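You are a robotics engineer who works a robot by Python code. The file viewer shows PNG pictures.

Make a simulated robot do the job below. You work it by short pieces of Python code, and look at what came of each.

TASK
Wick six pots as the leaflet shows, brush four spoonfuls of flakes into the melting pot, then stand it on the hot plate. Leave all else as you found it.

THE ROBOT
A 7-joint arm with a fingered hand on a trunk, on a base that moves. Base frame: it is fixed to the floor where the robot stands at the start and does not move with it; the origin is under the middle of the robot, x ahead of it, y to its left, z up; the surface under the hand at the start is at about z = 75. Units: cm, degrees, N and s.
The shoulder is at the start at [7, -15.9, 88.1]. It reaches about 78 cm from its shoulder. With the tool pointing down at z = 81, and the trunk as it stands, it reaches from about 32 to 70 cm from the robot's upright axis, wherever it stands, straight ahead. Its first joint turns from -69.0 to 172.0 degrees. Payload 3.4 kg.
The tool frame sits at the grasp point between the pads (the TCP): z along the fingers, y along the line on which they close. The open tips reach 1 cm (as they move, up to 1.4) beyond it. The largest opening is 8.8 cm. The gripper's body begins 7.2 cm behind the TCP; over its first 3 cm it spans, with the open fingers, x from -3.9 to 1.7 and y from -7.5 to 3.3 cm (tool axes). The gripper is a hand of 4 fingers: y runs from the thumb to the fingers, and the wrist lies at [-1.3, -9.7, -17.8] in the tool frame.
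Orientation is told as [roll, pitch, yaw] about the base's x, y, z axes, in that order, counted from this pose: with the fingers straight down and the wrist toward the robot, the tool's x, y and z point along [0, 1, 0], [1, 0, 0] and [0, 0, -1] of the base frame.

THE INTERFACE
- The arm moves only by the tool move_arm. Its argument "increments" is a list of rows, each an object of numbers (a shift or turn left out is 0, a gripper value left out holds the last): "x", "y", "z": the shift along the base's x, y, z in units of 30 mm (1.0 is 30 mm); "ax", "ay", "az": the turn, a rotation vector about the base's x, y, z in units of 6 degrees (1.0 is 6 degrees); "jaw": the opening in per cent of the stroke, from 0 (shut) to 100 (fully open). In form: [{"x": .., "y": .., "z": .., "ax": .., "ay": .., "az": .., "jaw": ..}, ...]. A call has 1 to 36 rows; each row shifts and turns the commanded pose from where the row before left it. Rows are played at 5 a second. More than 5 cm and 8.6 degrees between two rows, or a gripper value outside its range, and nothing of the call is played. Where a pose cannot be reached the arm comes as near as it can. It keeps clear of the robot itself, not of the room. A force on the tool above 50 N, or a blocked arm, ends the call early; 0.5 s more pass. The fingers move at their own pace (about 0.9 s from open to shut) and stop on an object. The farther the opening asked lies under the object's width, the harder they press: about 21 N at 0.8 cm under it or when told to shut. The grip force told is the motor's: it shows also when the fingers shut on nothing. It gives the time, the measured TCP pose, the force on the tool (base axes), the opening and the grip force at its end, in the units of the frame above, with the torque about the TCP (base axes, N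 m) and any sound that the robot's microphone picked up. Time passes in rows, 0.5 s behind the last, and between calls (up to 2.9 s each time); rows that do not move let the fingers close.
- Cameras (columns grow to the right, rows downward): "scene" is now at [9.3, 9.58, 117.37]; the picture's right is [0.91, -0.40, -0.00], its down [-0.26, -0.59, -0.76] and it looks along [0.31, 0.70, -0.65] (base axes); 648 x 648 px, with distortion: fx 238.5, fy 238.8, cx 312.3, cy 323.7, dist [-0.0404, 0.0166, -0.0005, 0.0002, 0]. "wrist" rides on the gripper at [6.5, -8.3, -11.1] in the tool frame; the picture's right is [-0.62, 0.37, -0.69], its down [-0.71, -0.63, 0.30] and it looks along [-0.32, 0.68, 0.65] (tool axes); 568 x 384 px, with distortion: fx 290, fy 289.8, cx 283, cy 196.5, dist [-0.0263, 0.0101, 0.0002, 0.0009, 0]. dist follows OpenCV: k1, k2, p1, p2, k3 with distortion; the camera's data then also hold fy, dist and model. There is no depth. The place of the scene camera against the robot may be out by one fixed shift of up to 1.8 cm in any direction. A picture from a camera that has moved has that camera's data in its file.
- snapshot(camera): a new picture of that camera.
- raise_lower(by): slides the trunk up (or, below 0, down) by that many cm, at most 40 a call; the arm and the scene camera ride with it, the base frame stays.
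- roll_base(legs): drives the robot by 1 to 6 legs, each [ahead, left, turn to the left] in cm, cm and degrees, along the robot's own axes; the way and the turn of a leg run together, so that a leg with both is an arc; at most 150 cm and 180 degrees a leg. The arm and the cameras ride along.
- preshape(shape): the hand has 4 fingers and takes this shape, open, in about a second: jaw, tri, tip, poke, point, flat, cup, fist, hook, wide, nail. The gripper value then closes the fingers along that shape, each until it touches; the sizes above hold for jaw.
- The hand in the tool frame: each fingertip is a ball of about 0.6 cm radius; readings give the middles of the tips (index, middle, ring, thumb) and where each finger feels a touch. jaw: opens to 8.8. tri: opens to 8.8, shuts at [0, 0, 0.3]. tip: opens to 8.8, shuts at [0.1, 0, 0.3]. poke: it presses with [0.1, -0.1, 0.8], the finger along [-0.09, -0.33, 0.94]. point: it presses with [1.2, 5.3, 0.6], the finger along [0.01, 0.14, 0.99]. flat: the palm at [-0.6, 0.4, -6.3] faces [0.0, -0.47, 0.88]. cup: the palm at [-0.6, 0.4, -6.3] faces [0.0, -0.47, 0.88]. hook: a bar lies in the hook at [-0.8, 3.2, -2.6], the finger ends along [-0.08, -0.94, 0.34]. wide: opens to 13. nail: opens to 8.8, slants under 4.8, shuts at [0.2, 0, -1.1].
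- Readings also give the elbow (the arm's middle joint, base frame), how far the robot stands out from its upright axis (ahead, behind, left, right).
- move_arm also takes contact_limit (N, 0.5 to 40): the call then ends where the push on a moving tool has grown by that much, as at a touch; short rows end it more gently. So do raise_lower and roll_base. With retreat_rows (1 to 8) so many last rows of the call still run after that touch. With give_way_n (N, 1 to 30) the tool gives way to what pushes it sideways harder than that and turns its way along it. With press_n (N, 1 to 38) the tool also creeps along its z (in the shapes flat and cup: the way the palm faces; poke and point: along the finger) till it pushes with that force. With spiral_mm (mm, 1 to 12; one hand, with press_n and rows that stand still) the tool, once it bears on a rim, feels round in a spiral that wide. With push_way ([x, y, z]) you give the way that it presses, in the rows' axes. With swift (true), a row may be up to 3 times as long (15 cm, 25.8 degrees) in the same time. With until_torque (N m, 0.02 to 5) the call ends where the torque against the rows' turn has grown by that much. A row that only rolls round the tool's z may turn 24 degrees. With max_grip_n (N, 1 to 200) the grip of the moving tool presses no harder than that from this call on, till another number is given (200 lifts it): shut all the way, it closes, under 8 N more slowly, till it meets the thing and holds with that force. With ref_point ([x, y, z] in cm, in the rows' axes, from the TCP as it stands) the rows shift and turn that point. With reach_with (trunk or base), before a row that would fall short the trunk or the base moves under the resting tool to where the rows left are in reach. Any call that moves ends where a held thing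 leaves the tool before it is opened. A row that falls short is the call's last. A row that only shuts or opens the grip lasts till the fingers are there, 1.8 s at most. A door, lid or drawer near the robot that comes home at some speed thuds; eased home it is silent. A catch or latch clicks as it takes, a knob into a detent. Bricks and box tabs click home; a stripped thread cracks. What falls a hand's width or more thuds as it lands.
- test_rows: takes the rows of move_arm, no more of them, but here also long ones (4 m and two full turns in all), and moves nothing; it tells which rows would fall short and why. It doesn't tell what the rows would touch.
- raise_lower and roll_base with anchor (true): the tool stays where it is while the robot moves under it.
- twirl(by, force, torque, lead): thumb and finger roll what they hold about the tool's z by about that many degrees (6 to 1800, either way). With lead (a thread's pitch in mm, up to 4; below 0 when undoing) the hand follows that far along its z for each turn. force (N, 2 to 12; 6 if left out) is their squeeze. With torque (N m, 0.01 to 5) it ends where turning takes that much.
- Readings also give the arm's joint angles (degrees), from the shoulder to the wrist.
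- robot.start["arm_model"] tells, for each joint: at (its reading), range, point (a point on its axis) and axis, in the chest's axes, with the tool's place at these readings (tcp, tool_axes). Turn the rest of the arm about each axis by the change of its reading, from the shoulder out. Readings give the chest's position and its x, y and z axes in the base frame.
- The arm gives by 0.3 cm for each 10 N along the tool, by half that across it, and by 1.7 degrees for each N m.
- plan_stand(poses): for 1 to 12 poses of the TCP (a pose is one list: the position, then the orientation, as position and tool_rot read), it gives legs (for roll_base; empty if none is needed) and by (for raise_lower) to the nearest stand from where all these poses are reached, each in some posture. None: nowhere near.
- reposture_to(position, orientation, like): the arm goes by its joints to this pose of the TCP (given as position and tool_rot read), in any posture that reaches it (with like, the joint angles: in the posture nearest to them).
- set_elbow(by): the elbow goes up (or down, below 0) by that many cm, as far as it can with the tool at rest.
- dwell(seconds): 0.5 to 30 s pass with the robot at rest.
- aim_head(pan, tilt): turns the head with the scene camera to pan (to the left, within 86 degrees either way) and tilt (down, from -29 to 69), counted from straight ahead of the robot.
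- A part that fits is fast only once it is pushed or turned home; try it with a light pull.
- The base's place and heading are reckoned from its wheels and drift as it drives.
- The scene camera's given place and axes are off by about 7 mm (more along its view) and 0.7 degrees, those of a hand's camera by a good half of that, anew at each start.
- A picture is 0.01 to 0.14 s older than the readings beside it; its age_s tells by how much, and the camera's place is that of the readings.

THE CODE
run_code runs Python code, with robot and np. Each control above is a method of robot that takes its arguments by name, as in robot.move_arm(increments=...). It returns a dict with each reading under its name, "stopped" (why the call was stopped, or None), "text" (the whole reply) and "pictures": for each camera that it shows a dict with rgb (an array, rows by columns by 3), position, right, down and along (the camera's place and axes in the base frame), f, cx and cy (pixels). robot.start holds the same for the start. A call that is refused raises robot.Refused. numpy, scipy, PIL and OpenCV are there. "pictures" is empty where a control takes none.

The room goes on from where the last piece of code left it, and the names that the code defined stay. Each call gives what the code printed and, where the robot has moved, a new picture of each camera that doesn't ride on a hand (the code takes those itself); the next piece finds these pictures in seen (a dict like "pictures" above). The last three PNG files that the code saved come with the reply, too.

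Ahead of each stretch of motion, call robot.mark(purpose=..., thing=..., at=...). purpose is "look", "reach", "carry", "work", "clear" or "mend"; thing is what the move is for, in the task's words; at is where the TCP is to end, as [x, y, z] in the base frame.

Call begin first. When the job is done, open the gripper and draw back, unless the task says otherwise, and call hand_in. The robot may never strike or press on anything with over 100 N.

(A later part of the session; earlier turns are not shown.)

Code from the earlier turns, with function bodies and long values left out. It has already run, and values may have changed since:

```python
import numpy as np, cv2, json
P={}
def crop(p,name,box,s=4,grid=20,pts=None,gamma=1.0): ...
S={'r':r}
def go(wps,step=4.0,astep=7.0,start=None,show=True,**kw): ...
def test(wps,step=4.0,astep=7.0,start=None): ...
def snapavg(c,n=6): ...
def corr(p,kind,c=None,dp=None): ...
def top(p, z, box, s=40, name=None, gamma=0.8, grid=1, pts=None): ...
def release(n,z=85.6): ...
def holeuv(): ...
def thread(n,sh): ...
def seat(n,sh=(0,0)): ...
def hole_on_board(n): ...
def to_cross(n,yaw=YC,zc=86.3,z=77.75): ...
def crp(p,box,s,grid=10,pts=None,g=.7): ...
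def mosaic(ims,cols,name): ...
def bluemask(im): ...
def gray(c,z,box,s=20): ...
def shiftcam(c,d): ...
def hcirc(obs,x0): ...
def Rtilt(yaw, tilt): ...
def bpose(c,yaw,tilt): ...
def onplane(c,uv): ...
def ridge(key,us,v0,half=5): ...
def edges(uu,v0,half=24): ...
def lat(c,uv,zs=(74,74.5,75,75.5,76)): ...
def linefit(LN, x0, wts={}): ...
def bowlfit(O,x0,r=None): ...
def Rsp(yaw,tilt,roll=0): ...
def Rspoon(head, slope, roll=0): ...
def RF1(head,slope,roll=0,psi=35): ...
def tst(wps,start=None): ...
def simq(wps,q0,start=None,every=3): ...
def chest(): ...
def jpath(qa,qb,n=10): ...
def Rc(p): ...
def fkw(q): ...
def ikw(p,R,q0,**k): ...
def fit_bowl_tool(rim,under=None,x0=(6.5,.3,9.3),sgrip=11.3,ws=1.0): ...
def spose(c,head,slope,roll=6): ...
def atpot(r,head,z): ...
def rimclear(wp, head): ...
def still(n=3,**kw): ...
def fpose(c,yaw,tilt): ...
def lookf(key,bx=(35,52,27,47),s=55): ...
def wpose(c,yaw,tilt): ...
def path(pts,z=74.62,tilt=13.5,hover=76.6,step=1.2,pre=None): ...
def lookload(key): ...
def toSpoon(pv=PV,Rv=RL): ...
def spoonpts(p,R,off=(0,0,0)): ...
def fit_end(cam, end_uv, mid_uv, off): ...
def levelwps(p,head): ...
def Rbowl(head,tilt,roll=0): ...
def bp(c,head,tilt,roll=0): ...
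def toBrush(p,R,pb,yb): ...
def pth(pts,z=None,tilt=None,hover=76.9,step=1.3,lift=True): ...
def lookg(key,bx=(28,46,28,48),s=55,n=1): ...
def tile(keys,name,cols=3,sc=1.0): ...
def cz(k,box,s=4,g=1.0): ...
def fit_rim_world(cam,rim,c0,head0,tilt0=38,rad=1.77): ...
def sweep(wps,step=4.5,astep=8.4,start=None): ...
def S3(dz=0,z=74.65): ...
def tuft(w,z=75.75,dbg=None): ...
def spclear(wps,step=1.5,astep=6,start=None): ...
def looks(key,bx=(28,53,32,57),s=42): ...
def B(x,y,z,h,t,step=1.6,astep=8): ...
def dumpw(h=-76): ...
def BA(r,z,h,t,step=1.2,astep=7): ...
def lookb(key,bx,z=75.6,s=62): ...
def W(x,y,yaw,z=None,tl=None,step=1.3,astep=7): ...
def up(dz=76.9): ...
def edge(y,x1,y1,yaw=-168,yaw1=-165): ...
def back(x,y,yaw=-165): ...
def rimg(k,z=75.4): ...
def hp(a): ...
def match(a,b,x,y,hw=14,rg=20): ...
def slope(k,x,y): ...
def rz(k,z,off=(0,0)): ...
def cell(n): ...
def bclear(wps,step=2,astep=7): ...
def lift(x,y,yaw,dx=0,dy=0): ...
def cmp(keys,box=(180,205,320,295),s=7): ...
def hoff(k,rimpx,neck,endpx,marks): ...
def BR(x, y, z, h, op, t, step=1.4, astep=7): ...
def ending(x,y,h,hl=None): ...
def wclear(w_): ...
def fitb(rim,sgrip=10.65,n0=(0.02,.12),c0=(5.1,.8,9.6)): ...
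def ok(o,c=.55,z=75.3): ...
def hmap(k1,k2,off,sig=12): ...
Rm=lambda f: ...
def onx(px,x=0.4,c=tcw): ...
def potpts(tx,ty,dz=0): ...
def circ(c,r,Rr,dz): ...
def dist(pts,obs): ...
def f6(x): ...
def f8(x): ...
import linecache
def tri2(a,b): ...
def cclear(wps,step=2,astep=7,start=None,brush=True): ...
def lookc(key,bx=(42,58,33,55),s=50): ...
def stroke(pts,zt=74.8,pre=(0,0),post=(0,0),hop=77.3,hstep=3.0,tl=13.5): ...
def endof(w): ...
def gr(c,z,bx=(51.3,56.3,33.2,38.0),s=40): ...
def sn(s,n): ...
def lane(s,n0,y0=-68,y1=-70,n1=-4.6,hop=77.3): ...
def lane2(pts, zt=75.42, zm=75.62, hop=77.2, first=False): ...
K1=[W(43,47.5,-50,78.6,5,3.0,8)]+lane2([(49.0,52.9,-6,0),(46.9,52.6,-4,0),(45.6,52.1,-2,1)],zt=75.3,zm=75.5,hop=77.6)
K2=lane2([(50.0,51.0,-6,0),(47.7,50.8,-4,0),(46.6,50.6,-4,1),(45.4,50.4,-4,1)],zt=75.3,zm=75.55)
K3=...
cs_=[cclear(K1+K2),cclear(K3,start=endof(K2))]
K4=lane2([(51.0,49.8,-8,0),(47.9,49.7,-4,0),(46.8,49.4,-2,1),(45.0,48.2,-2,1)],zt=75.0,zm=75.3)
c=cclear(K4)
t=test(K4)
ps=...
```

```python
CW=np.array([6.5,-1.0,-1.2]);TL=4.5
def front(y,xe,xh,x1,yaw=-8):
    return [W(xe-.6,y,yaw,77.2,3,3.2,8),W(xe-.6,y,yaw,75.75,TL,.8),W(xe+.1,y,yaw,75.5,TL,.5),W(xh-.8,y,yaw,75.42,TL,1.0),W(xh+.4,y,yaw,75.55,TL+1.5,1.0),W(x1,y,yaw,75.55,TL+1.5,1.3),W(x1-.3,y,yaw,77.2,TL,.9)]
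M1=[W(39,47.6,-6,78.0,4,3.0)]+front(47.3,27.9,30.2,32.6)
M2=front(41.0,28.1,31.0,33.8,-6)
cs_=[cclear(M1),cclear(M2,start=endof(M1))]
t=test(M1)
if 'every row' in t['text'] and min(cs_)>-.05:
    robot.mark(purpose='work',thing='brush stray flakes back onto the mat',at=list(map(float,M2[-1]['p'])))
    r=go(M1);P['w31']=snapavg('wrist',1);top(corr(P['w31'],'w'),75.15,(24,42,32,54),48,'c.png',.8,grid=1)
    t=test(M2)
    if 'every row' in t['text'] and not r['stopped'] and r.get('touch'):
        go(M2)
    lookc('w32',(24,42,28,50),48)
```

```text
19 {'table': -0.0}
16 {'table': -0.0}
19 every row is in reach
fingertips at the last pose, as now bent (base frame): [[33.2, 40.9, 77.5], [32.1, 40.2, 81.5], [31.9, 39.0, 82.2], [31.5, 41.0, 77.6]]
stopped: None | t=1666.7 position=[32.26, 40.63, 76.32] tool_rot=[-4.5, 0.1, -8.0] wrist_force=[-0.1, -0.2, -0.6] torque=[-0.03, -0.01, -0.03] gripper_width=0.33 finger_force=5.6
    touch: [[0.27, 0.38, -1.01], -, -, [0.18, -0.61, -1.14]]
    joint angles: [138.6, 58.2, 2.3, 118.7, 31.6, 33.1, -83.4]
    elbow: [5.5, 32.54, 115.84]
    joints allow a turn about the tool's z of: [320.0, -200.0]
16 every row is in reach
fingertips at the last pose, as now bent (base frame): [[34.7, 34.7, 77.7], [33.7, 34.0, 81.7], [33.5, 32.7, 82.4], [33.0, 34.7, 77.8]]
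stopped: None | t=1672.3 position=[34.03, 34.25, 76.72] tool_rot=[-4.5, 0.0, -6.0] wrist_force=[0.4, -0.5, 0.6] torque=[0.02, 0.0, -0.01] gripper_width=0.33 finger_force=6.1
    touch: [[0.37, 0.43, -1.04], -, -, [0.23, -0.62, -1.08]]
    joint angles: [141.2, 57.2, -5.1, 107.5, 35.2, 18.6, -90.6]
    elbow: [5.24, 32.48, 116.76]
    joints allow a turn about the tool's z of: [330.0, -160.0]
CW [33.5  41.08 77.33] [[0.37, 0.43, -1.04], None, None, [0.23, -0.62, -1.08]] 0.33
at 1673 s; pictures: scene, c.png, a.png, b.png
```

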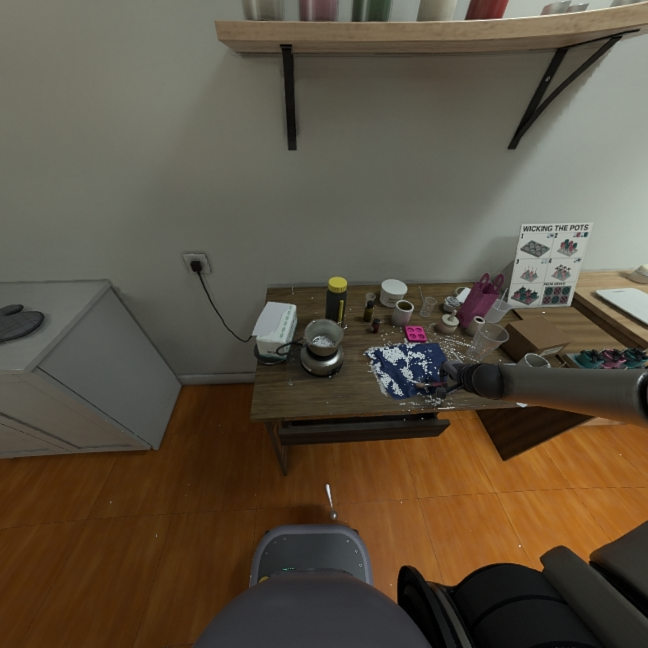

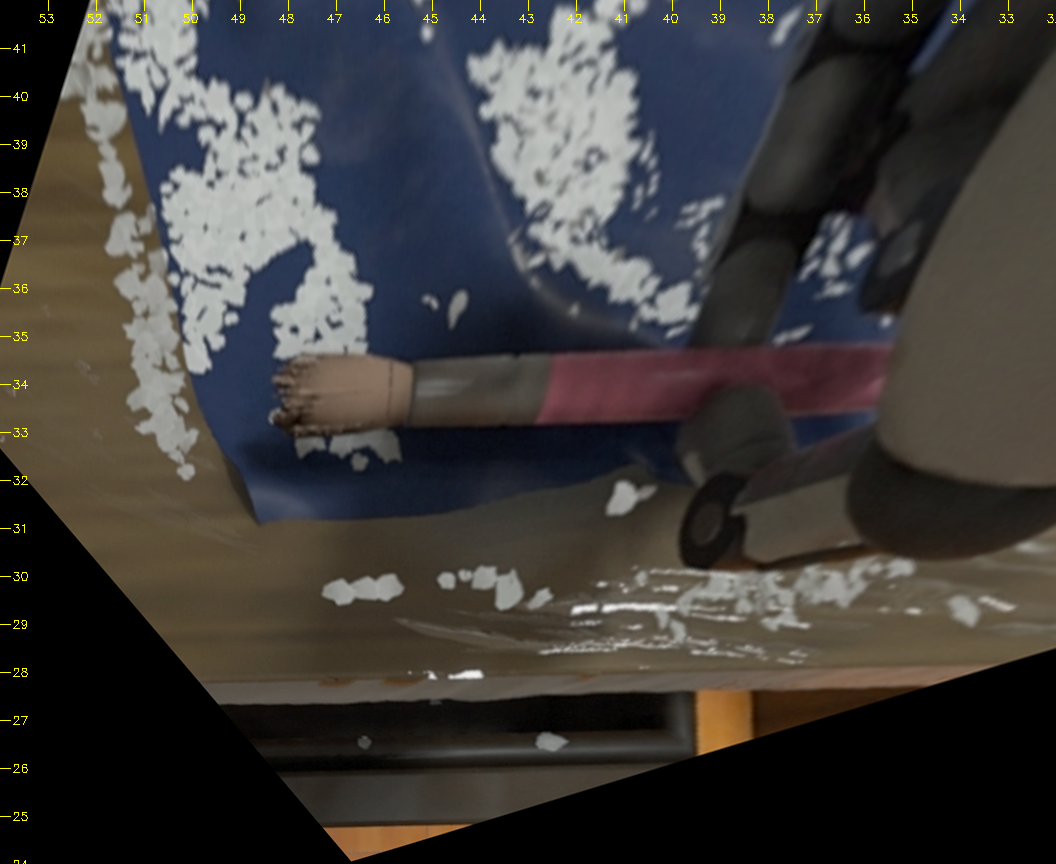

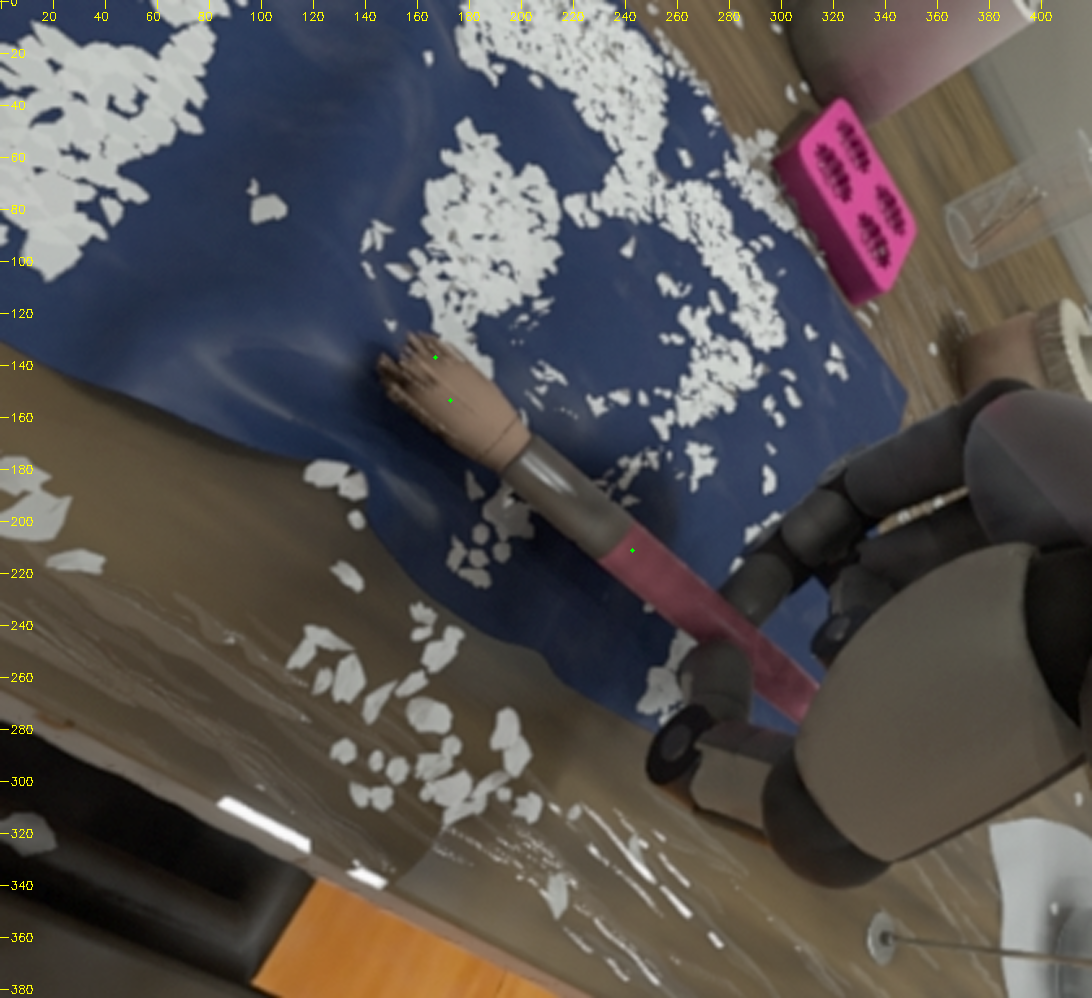

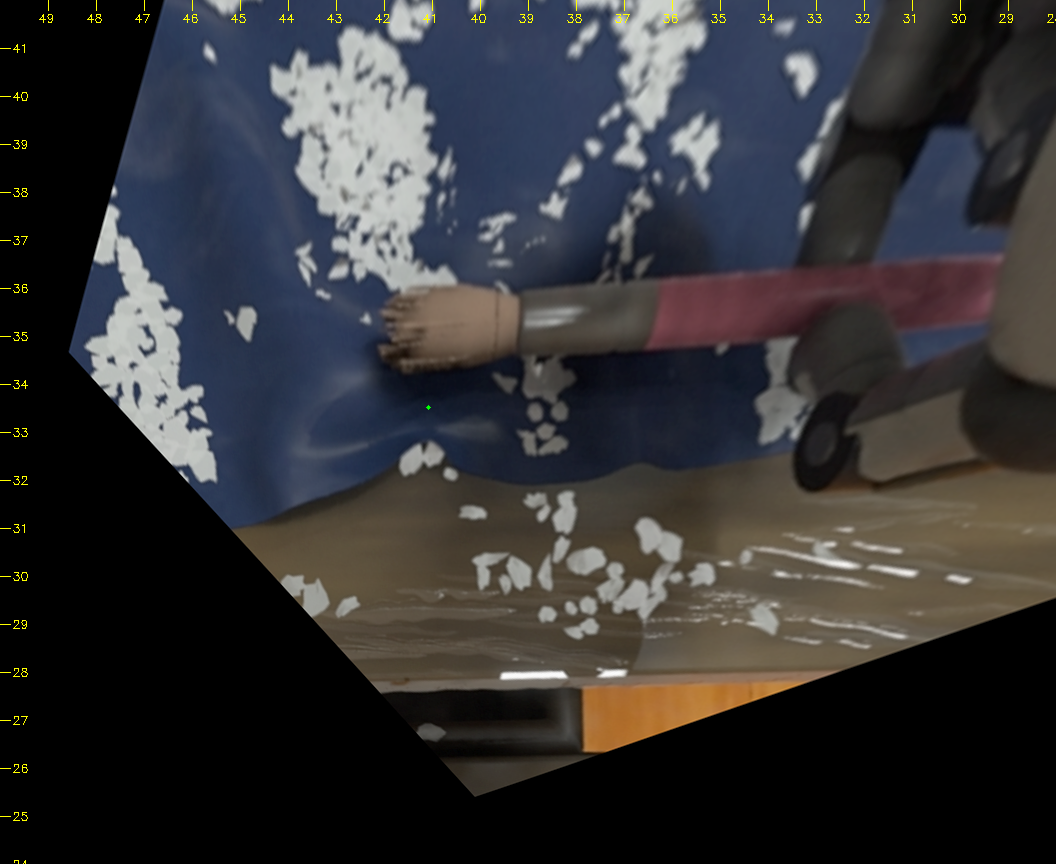

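```python
ps=snapavg('scene',5);P['w32s']=ps;im=top(corr(ps,'s'),75.1,(26,58,26,60),30,'c.png',.8,grid=1)
```

```text
at 1675 s; pictures: c.png
```

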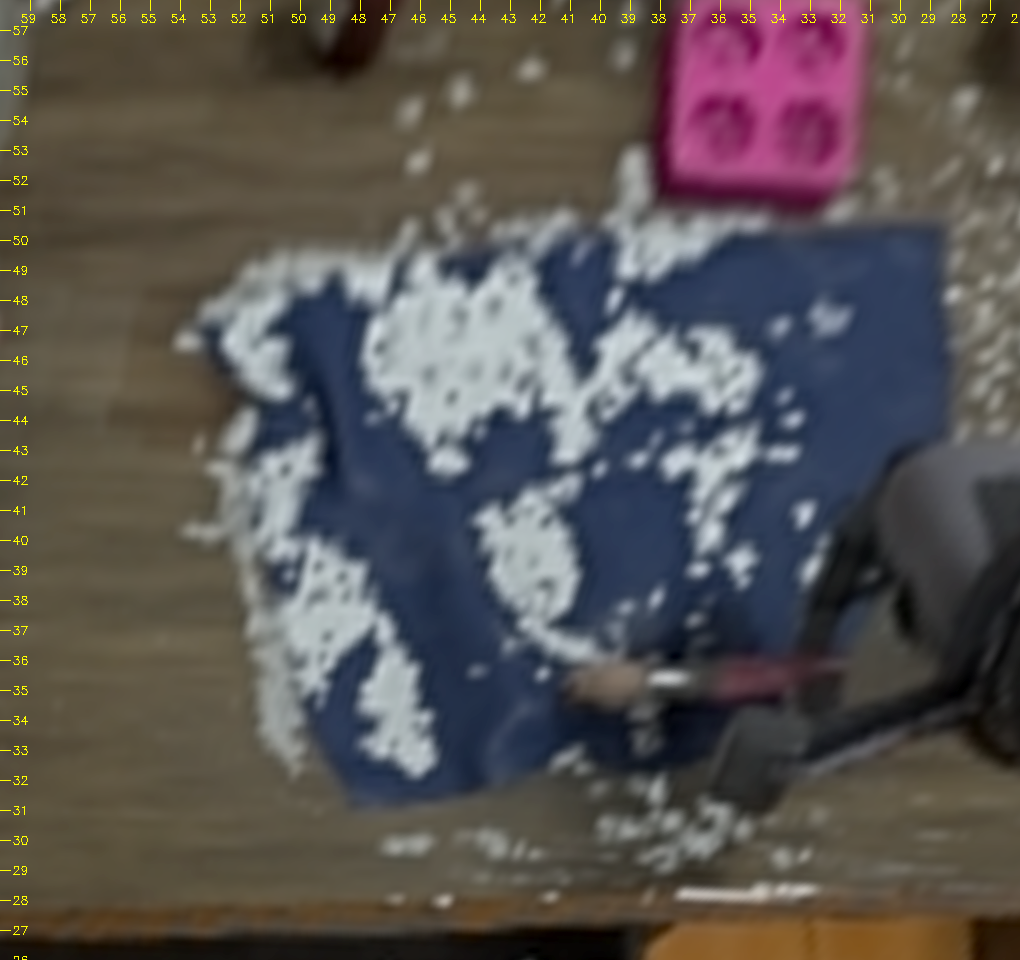

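```python
TL=8
P1=[W(32,45.5,-14,77.8,6,3.0,8)]+lane2([(31.2,50.0,-22,0),(33.3,50.85,-24,0),(35.2,51.35,-32,0),(36.4,51.3,-50,0),(37.0,50.6,-66,0),(37.3,49.7,-74,1),(37.8,47.6,-76,1)],zt=75.25,zm=75.5)
c=cclear(P1);t=test(P1)
if 'every row' in t['text'] and c>0:
    robot.mark(purpose='work',thing='brush stray flakes back onto the mat',at=list(map(float,P1[-1]['p'])))
    r=go(P1+[W(36,52,-62,77.8,6,2.5,8)]);lookc('w33',(28,48,40,58),50)
```

```text
23 {'table': 0.2}
23 every row is in reach
fingertips at the last pose, as now bent (base frame): [[32.2, 44.6, 77.5], [31.3, 45.3, 81.5], [30.1, 45.1, 82.3], [31.7, 46.2, 77.6]]
stopped: None | t=1680.5 position=[30.52, 48.2, 77.38] tool_rot=[-6.4, -0.3, -62.1] wrist_force=[0.1, 0.3, 0.4] torque=[0.02, 0.0, -0.01] gripper_width=0.33 finger_force=6.3
    touch: [[0.24, 0.5, -1.02], -, -, [0.24, -0.57, -1.15]]
    joint angles: [117.4, 40.0, 33.0, 118.0, 66.7, 77.5, -42.1]
    elbow: [14.87, 38.94, 114.67]
    joints allow a turn about the tool's z of: [260.0, -270.0]
CW [36.03 52.19 77.75] [[0.24, 0.5, -1.02], None, None, [0.24, -0.57, -1.15]] 0.33
at 1681 s; pictures: scene, a.png, b.png
```

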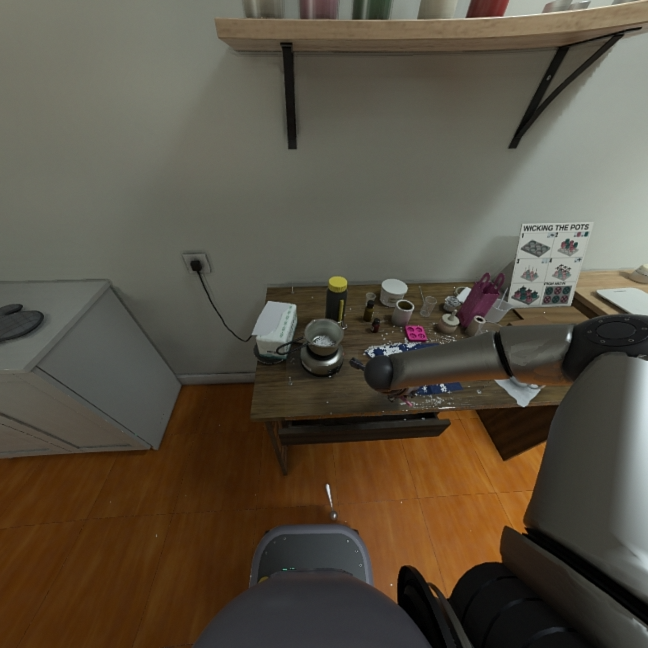

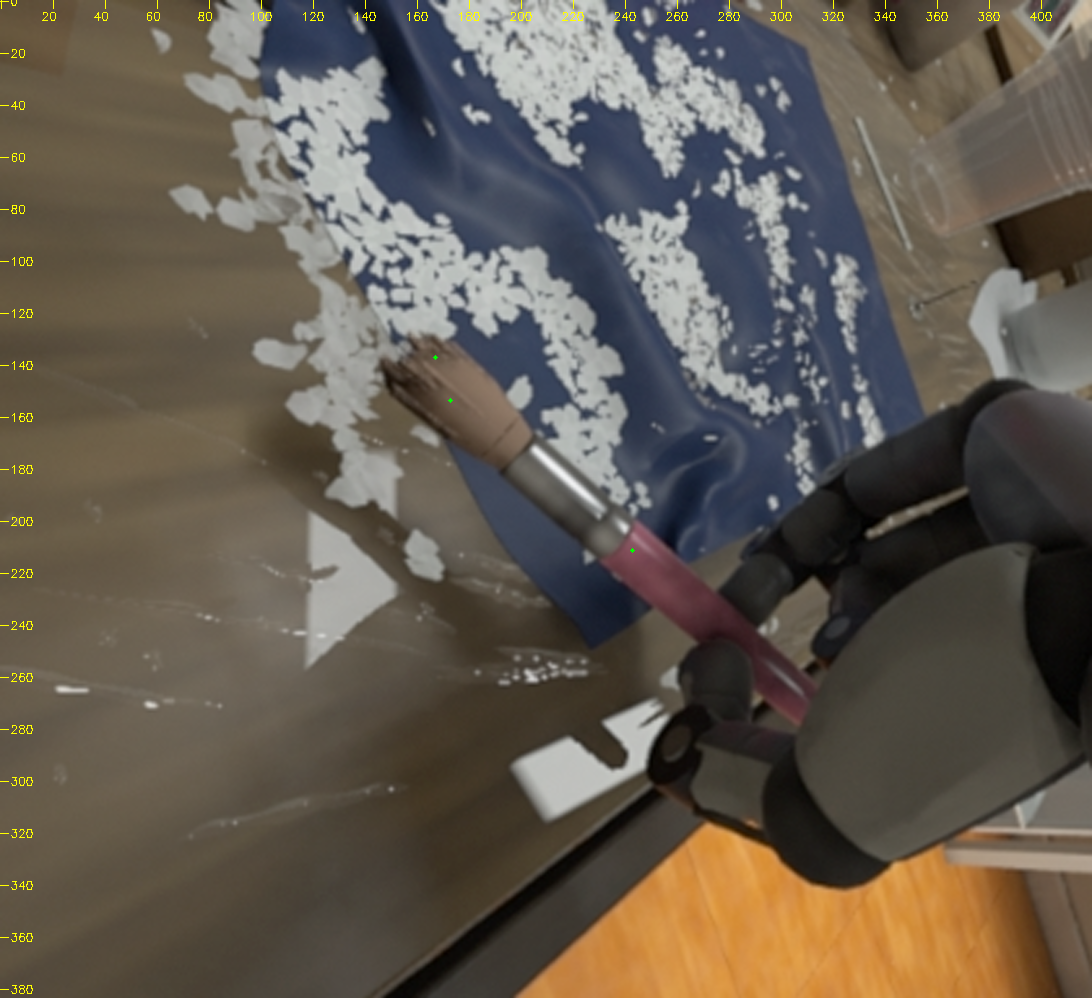

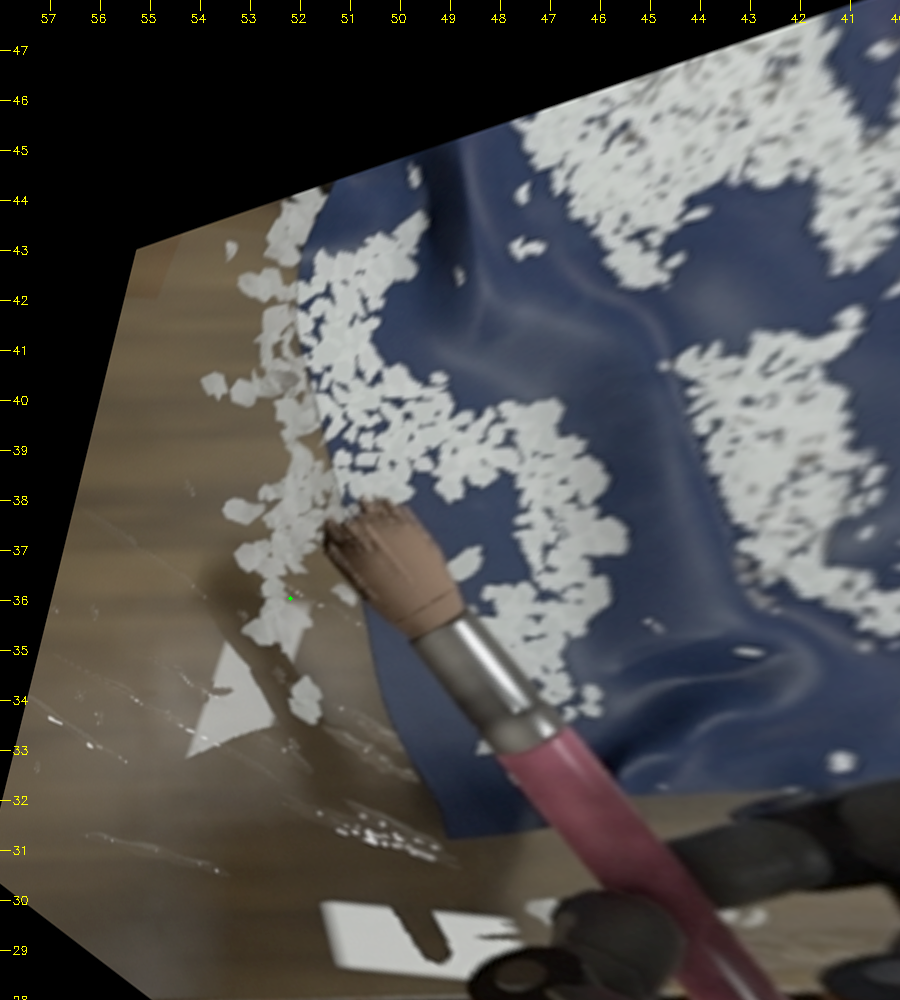

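```python
TL=11
Q1=lane2([(40.6,54.6,-62,0),(41.1,52.2,-76,0),(41.1,51.0,-80,1),(40.7,48.6,-82,1)],zt=75.2,zm=75.5)
Q2=lane2([(37.9,54.4,-74,0),(38.5,51.6,-80,0),(38.7,50.4,-80,1),(38.9,47.9,-80,1)],zt=75.2,zm=75.5)
Q3=lane2([(35.9,53.9,-74,0),(36.6,51.1,-78,0),(36.9,49.9,-78,1),(37.2,48.2,-78,1)],zt=75.2,zm=75.5)
c=cclear(Q1+Q2+Q3);t=test(Q1+Q2)
if 'every row' in t['text'] and c>0:
    r=go(Q1+Q2,show=False)
    if not r['stopped'] and r.get('touch'): go(Q3)
    lookc('w34',(28,48,40,58),50)
    ps=snapavg('scene',2);top(corr(ps,'s'),75.1,(26,58,26,60),30,'c.png',.8,grid=1)
```

```text
38 {'pot': 0.7, 'hp': 2.3, 'table': 0.4}
25 every row is in reach
fingertips at the last pose, as now bent (base frame): [[33.2, 45.1, 77.8], [32.7, 45.9, 81.8], [31.5, 45.8, 82.6], [32.8, 46.7, 77.9]]
stopped: None | t=1692.6 position=[31.07, 45.97, 77.06] tool_rot=[-10.1, -0.2, -77.9] wrist_force=[-0.3, -0.1, 0.0] torque=[0.02, 0.01, 0.01] gripper_width=0.33 finger_force=5.4
    touch: [[0.26, 0.49, -0.98], -, -, [0.16, -0.61, -1.14]]
    joint angles: [113.5, 39.1, 35.8, 107.3, 78.5, 82.3, -41.5]
    elbow: [15.65, 39.32, 113.88]
    joints allow a turn about the tool's z of: [280.0, -90.0]
CW [37.37 48.31 77.2 ] [[0.26, 0.49, -0.98], None, None, [0.16, -0.61, -1.14]] 0.33
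at 1695 s; pictures: scene, a.png, b.png, c.png
```

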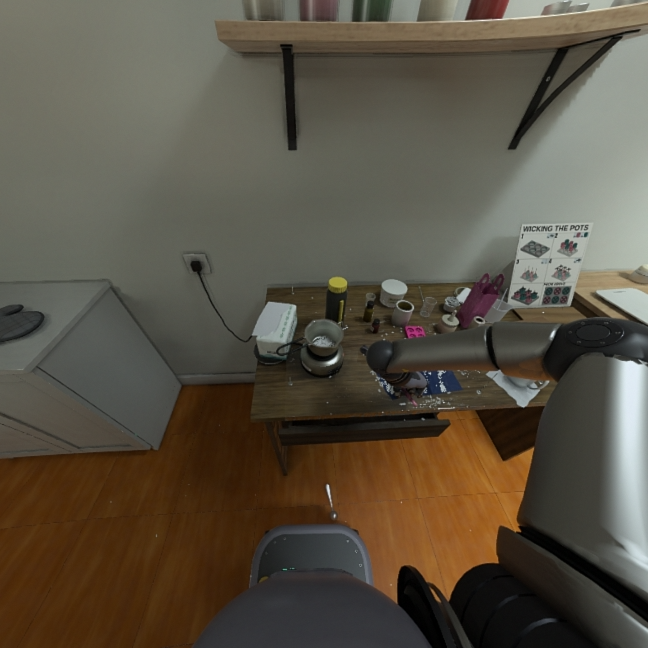

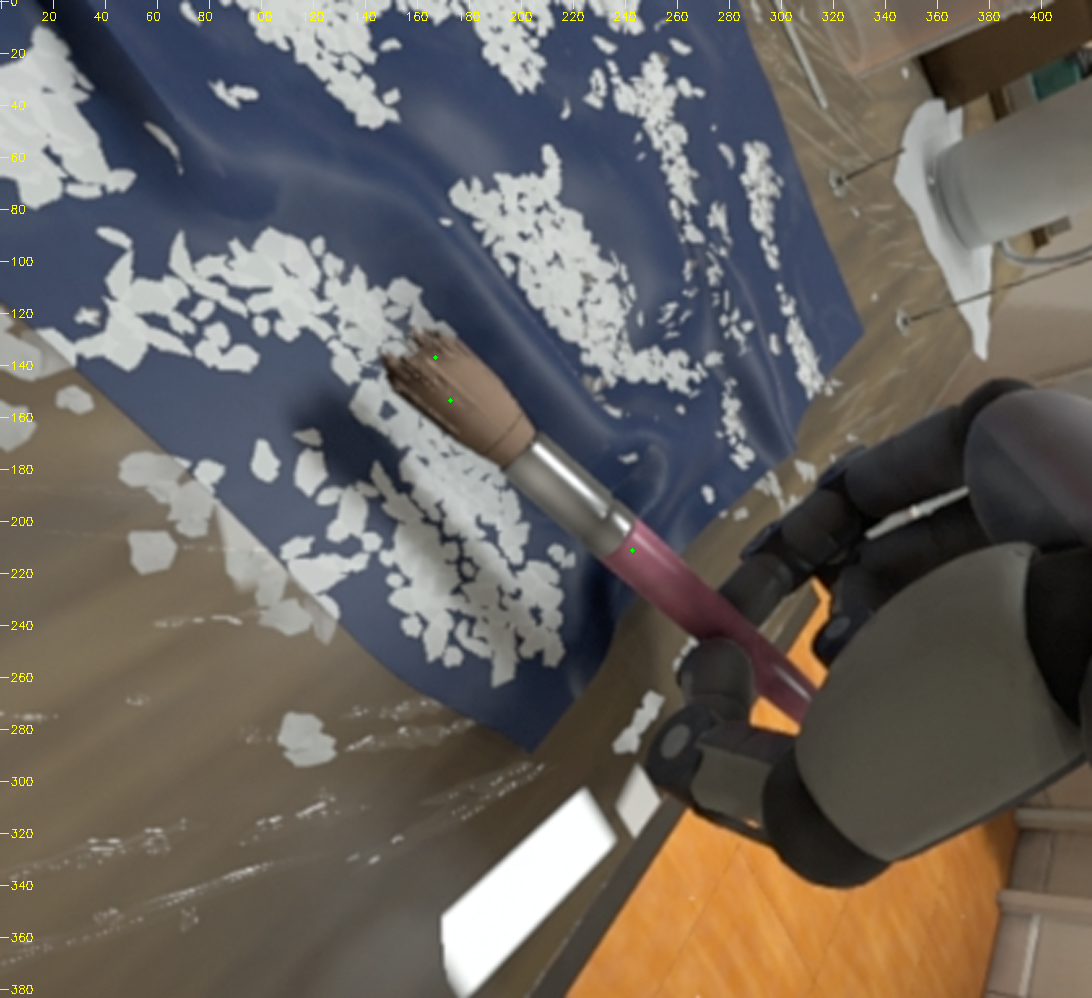

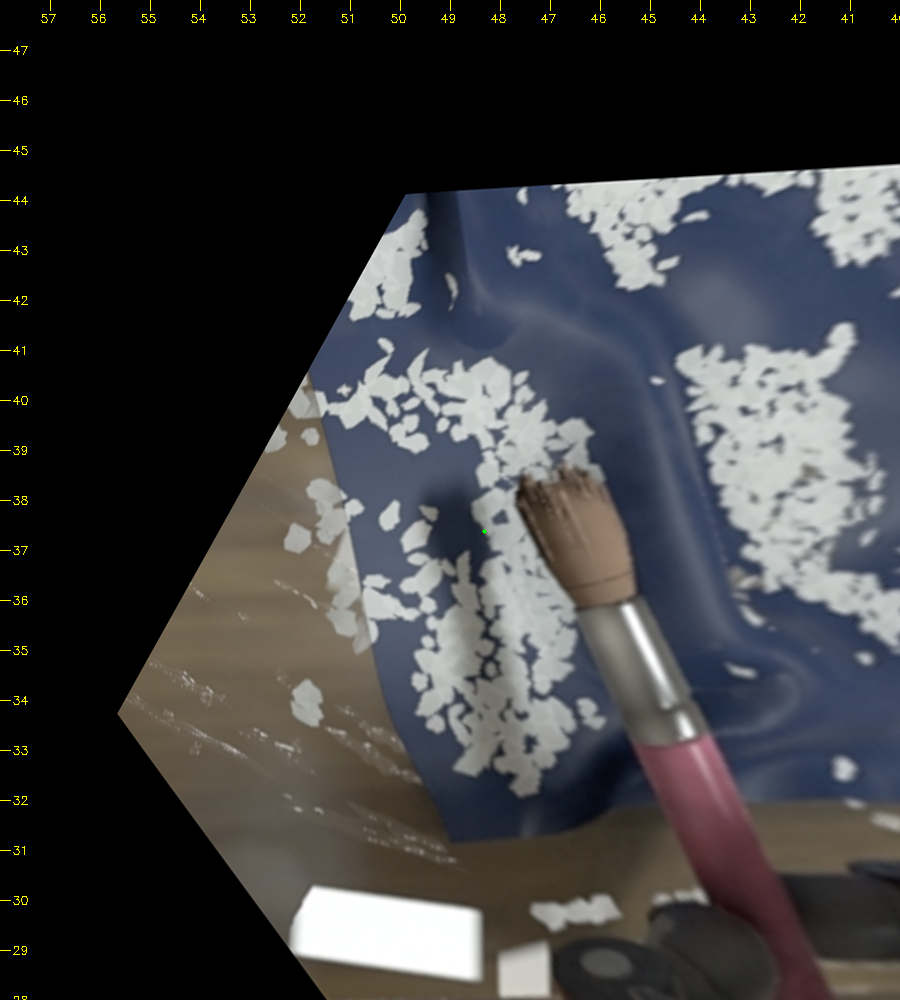

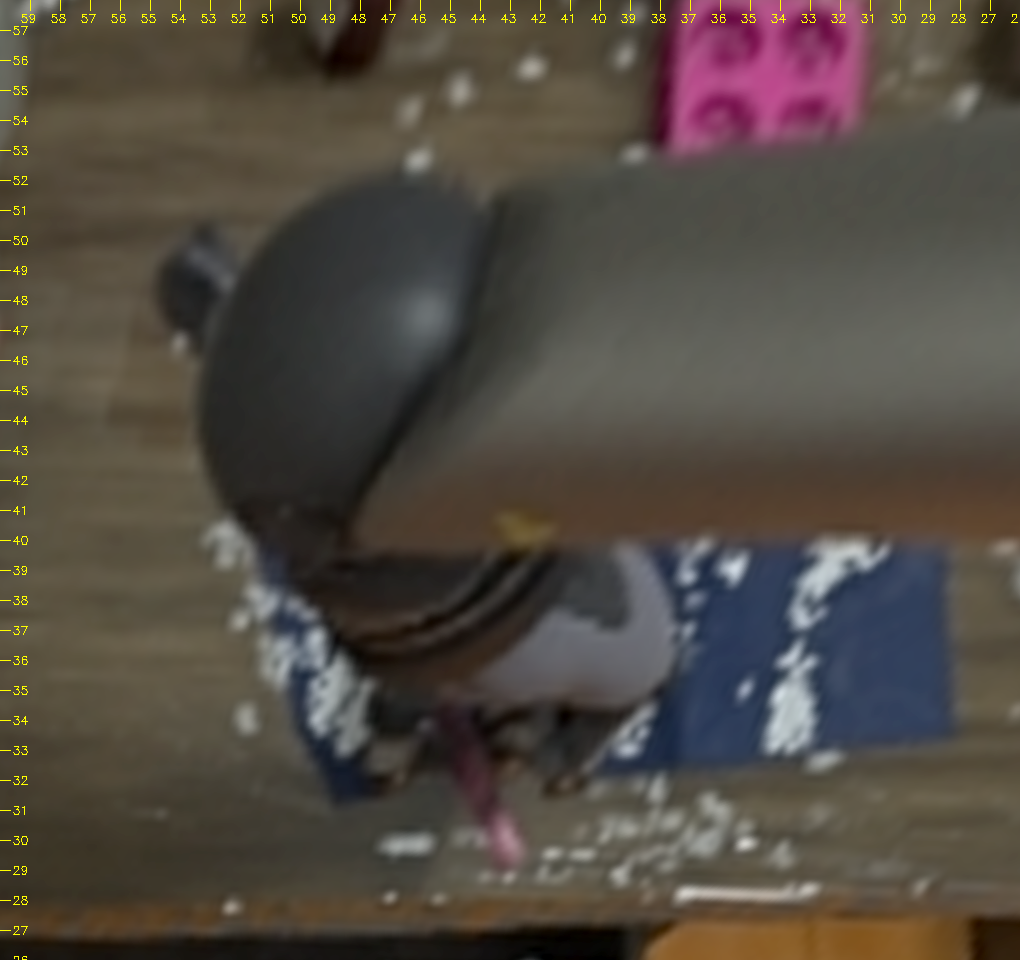

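```python
Rl=Rtilt(-23,0);gl=np.array([35.6,38.5,74.92])
wps=[W(38,48,-62,78.4,6,2.5,8),dict(p=gl+[0,0,2.4],R=Rtilt(-23,2),step=2.4,astep=8),dict(p=gl+[0,0,.6],R=Rl,step=.7),dict(p=gl,R=Rl,step=.3),dict(p=gl,R=Rl,jaw=17),dict(p=gl,R=Rl),dict(p=gl+[0,0,1.6],R=Rl,step=.8),dict(p=gl+[-1.5,2,5.0],R=Rtilt(-28,0),step=1.8)]
c=cclear(wps);t=test(wps)
if 'every row' in t['text'] and c>0:
    robot.mark(purpose='carry',thing='brush (back to its place on the mat)',at=list(map(float,gl)))
    r=go(wps[:4],show=False);print(r['position'],r.get('touch'),r['wrist_force'],r['stopped'])
    robot.mark(purpose='clear',thing='brush',at=list(map(float,wps[-1]['p'])))
    r=go(wps[4:])
    lookb('w35',(26,46,30,52),75.5,45)
    ps=snapavg('scene',3);P['w35s']=ps;top(corr(ps,'s'),75.1,(26,58,26,60),30,'c.png',.8,grid=1)
```

```text
20 {'table': 0.2}
20 every row is in reach
fingertips at the last pose, as now bent (base frame): [[34.8, 40.3, 81.0], [33.5, 39.8, 84.9], [32.8, 38.7, 85.5], [33.2, 41.0, 81.1]]
[35.52, 38.32, 75.05] [[0.28, 0.36, -0.98], None, None, [0.21, -0.63, -1.09]] [0.4, -0.1, 0.0] None
stopped: None | t=1703.6 position=[34.18, 40.6, 79.87] tool_rot=[0.2, 0.2, -27.8] wrist_force=[-0.8, -0.3, 0.1] torque=[-0.01, -0.02, -0.05] gripper_width=1.58 finger_force=0.1
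    joint angles: [135.8, 65.1, 17.1, 118.2, 46.6, 50.1, -83.7]
    elbow: [4.22, 30.98, 114.21]
    joints allow a turn about the tool's z of: [300.0, -40.0]
[35.5  40.14 80.87] [32.89 41.42 81.04]
at 1707 s; pictures: scene, a.png, b.png, c.png
```

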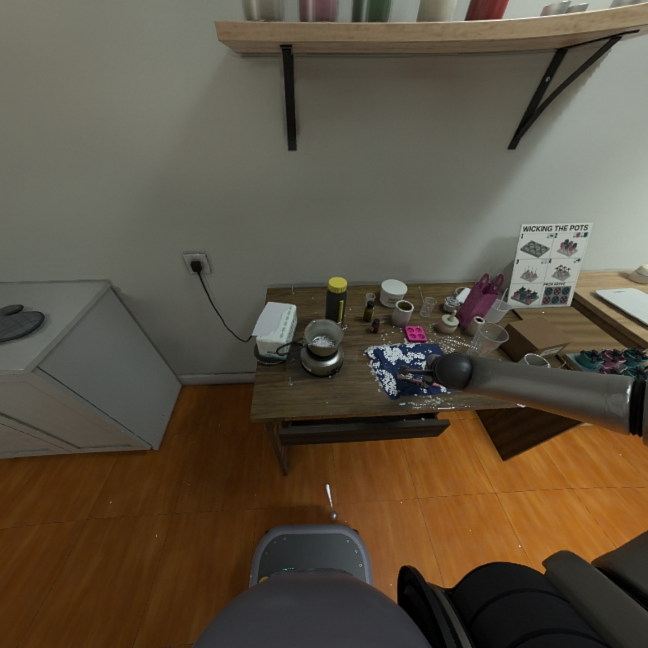

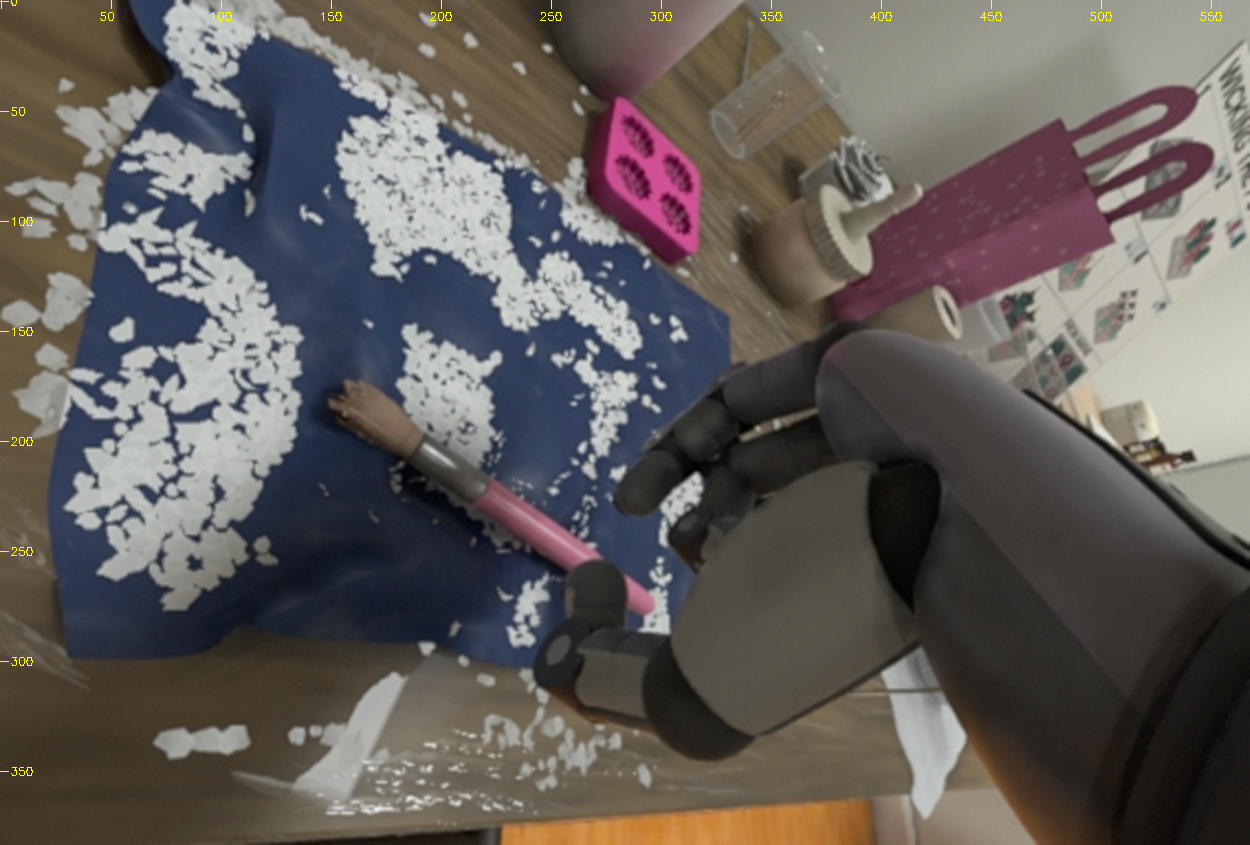

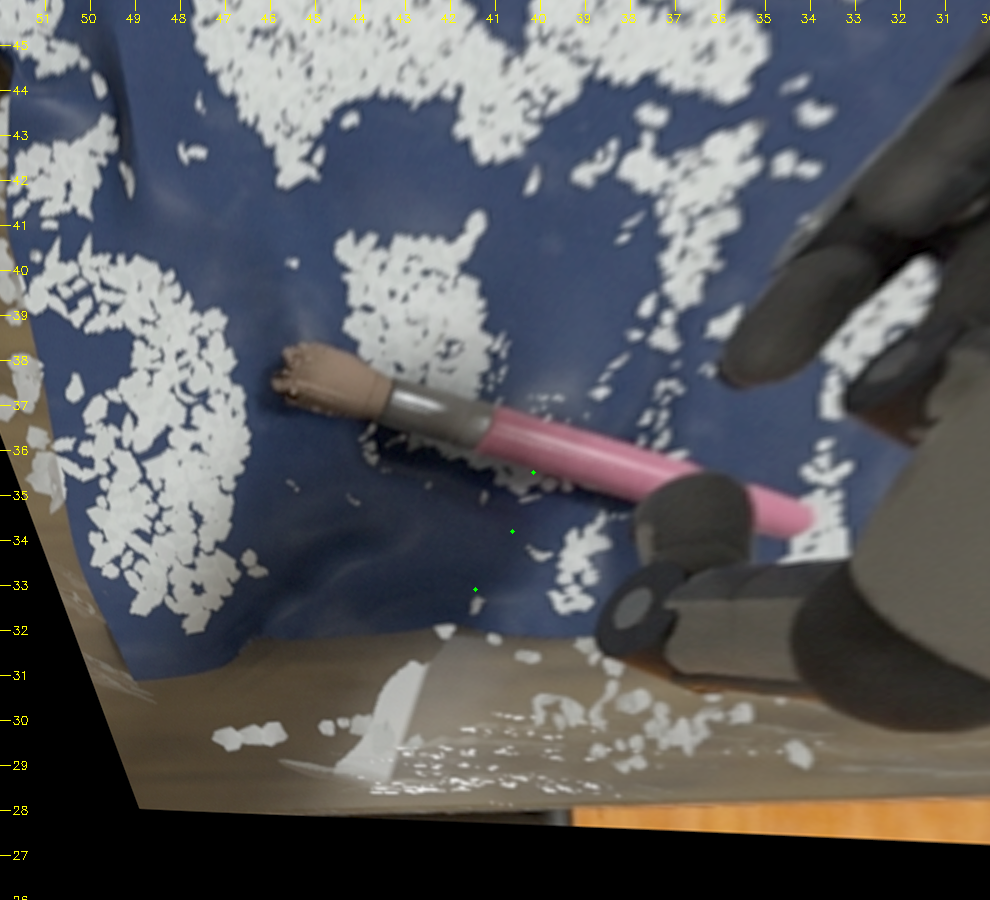

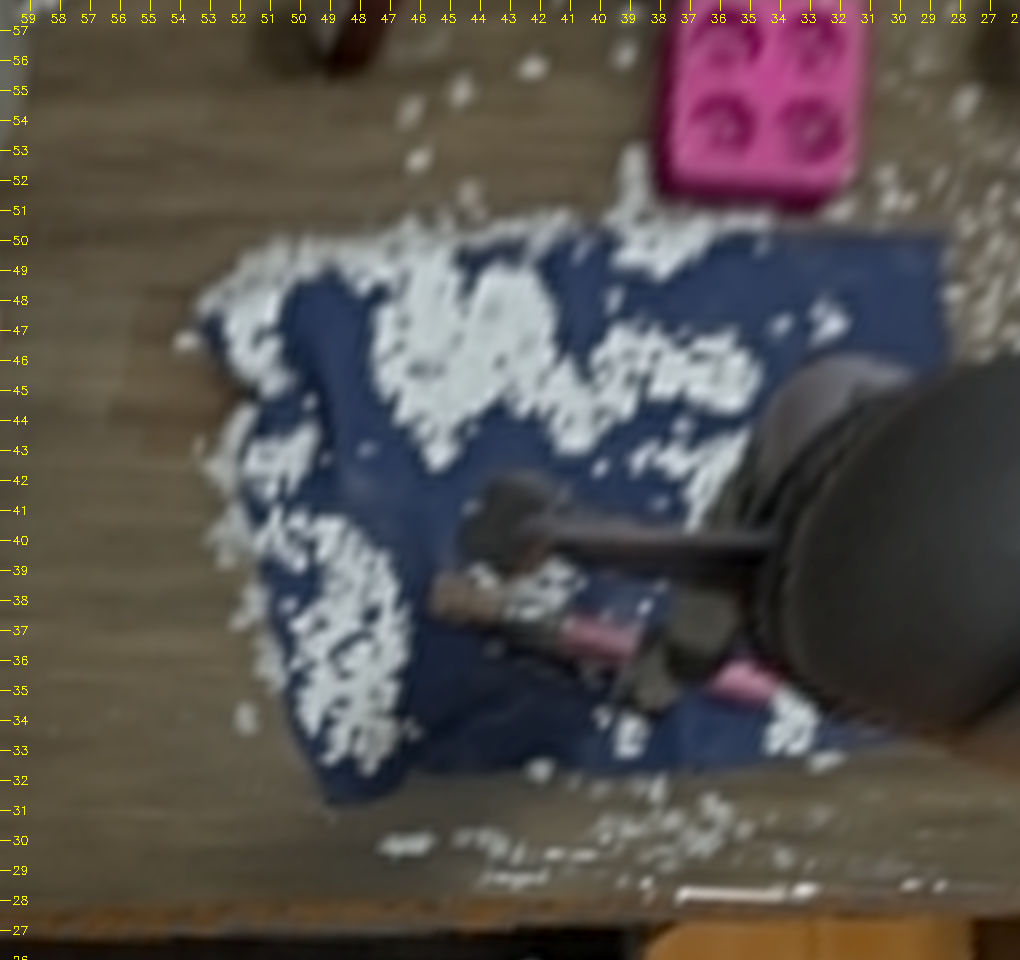

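```python
ps=snapavg('scene',8);P['x0s']=ps
crop(ps,'a.png',(305,472,355,532),18,5,None,.9)
crop(ps,'b.png',(220,400,480,620),4.5,20,None,.7)
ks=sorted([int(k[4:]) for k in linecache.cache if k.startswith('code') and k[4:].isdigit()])
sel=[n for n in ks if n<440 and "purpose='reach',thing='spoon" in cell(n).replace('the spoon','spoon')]
print(sel)
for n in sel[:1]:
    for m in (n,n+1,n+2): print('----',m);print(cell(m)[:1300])
print({k:v for k,v in robot.start.items() if k in('chest position','trunk travel left (down, up)','stands out')})
am=robot.start['arm_model'];print(am)
```

```text
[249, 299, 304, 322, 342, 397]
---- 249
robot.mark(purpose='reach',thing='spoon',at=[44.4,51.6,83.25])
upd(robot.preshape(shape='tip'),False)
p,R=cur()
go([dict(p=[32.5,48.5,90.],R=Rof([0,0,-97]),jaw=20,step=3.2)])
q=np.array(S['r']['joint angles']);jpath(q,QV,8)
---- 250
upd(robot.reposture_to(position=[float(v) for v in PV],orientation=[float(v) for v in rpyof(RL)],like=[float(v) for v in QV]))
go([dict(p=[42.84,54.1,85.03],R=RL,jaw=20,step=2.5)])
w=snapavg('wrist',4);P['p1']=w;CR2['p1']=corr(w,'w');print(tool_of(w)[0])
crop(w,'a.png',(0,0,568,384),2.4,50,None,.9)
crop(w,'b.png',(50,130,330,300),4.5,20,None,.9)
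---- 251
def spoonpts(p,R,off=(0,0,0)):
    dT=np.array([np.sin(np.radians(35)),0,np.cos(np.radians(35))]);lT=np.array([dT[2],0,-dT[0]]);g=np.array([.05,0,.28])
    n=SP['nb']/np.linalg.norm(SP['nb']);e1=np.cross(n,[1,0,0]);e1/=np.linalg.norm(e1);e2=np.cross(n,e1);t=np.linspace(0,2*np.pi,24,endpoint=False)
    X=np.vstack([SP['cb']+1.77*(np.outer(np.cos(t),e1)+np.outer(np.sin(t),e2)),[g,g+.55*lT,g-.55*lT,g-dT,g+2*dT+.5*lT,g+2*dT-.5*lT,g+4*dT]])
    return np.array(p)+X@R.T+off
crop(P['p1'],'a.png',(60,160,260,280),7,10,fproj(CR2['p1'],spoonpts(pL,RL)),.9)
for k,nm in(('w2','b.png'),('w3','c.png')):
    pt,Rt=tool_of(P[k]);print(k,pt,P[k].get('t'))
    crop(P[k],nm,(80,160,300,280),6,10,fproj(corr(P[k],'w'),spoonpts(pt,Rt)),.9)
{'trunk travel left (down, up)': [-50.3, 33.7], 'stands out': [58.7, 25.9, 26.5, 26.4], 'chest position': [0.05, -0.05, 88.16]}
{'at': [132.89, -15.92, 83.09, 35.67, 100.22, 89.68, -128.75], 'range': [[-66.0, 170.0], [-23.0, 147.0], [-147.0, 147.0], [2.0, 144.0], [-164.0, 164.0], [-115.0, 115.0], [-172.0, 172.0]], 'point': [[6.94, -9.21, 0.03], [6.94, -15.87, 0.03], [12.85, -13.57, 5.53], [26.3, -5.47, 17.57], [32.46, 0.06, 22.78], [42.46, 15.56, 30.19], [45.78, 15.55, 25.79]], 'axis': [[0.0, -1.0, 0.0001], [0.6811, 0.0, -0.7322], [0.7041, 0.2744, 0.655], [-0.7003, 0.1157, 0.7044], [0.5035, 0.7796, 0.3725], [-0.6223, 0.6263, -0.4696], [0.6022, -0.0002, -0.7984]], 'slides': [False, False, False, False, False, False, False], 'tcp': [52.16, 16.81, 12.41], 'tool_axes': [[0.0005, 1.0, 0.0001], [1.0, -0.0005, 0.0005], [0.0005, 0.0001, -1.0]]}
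at 1711 s; pictures: a.png, b.png
```

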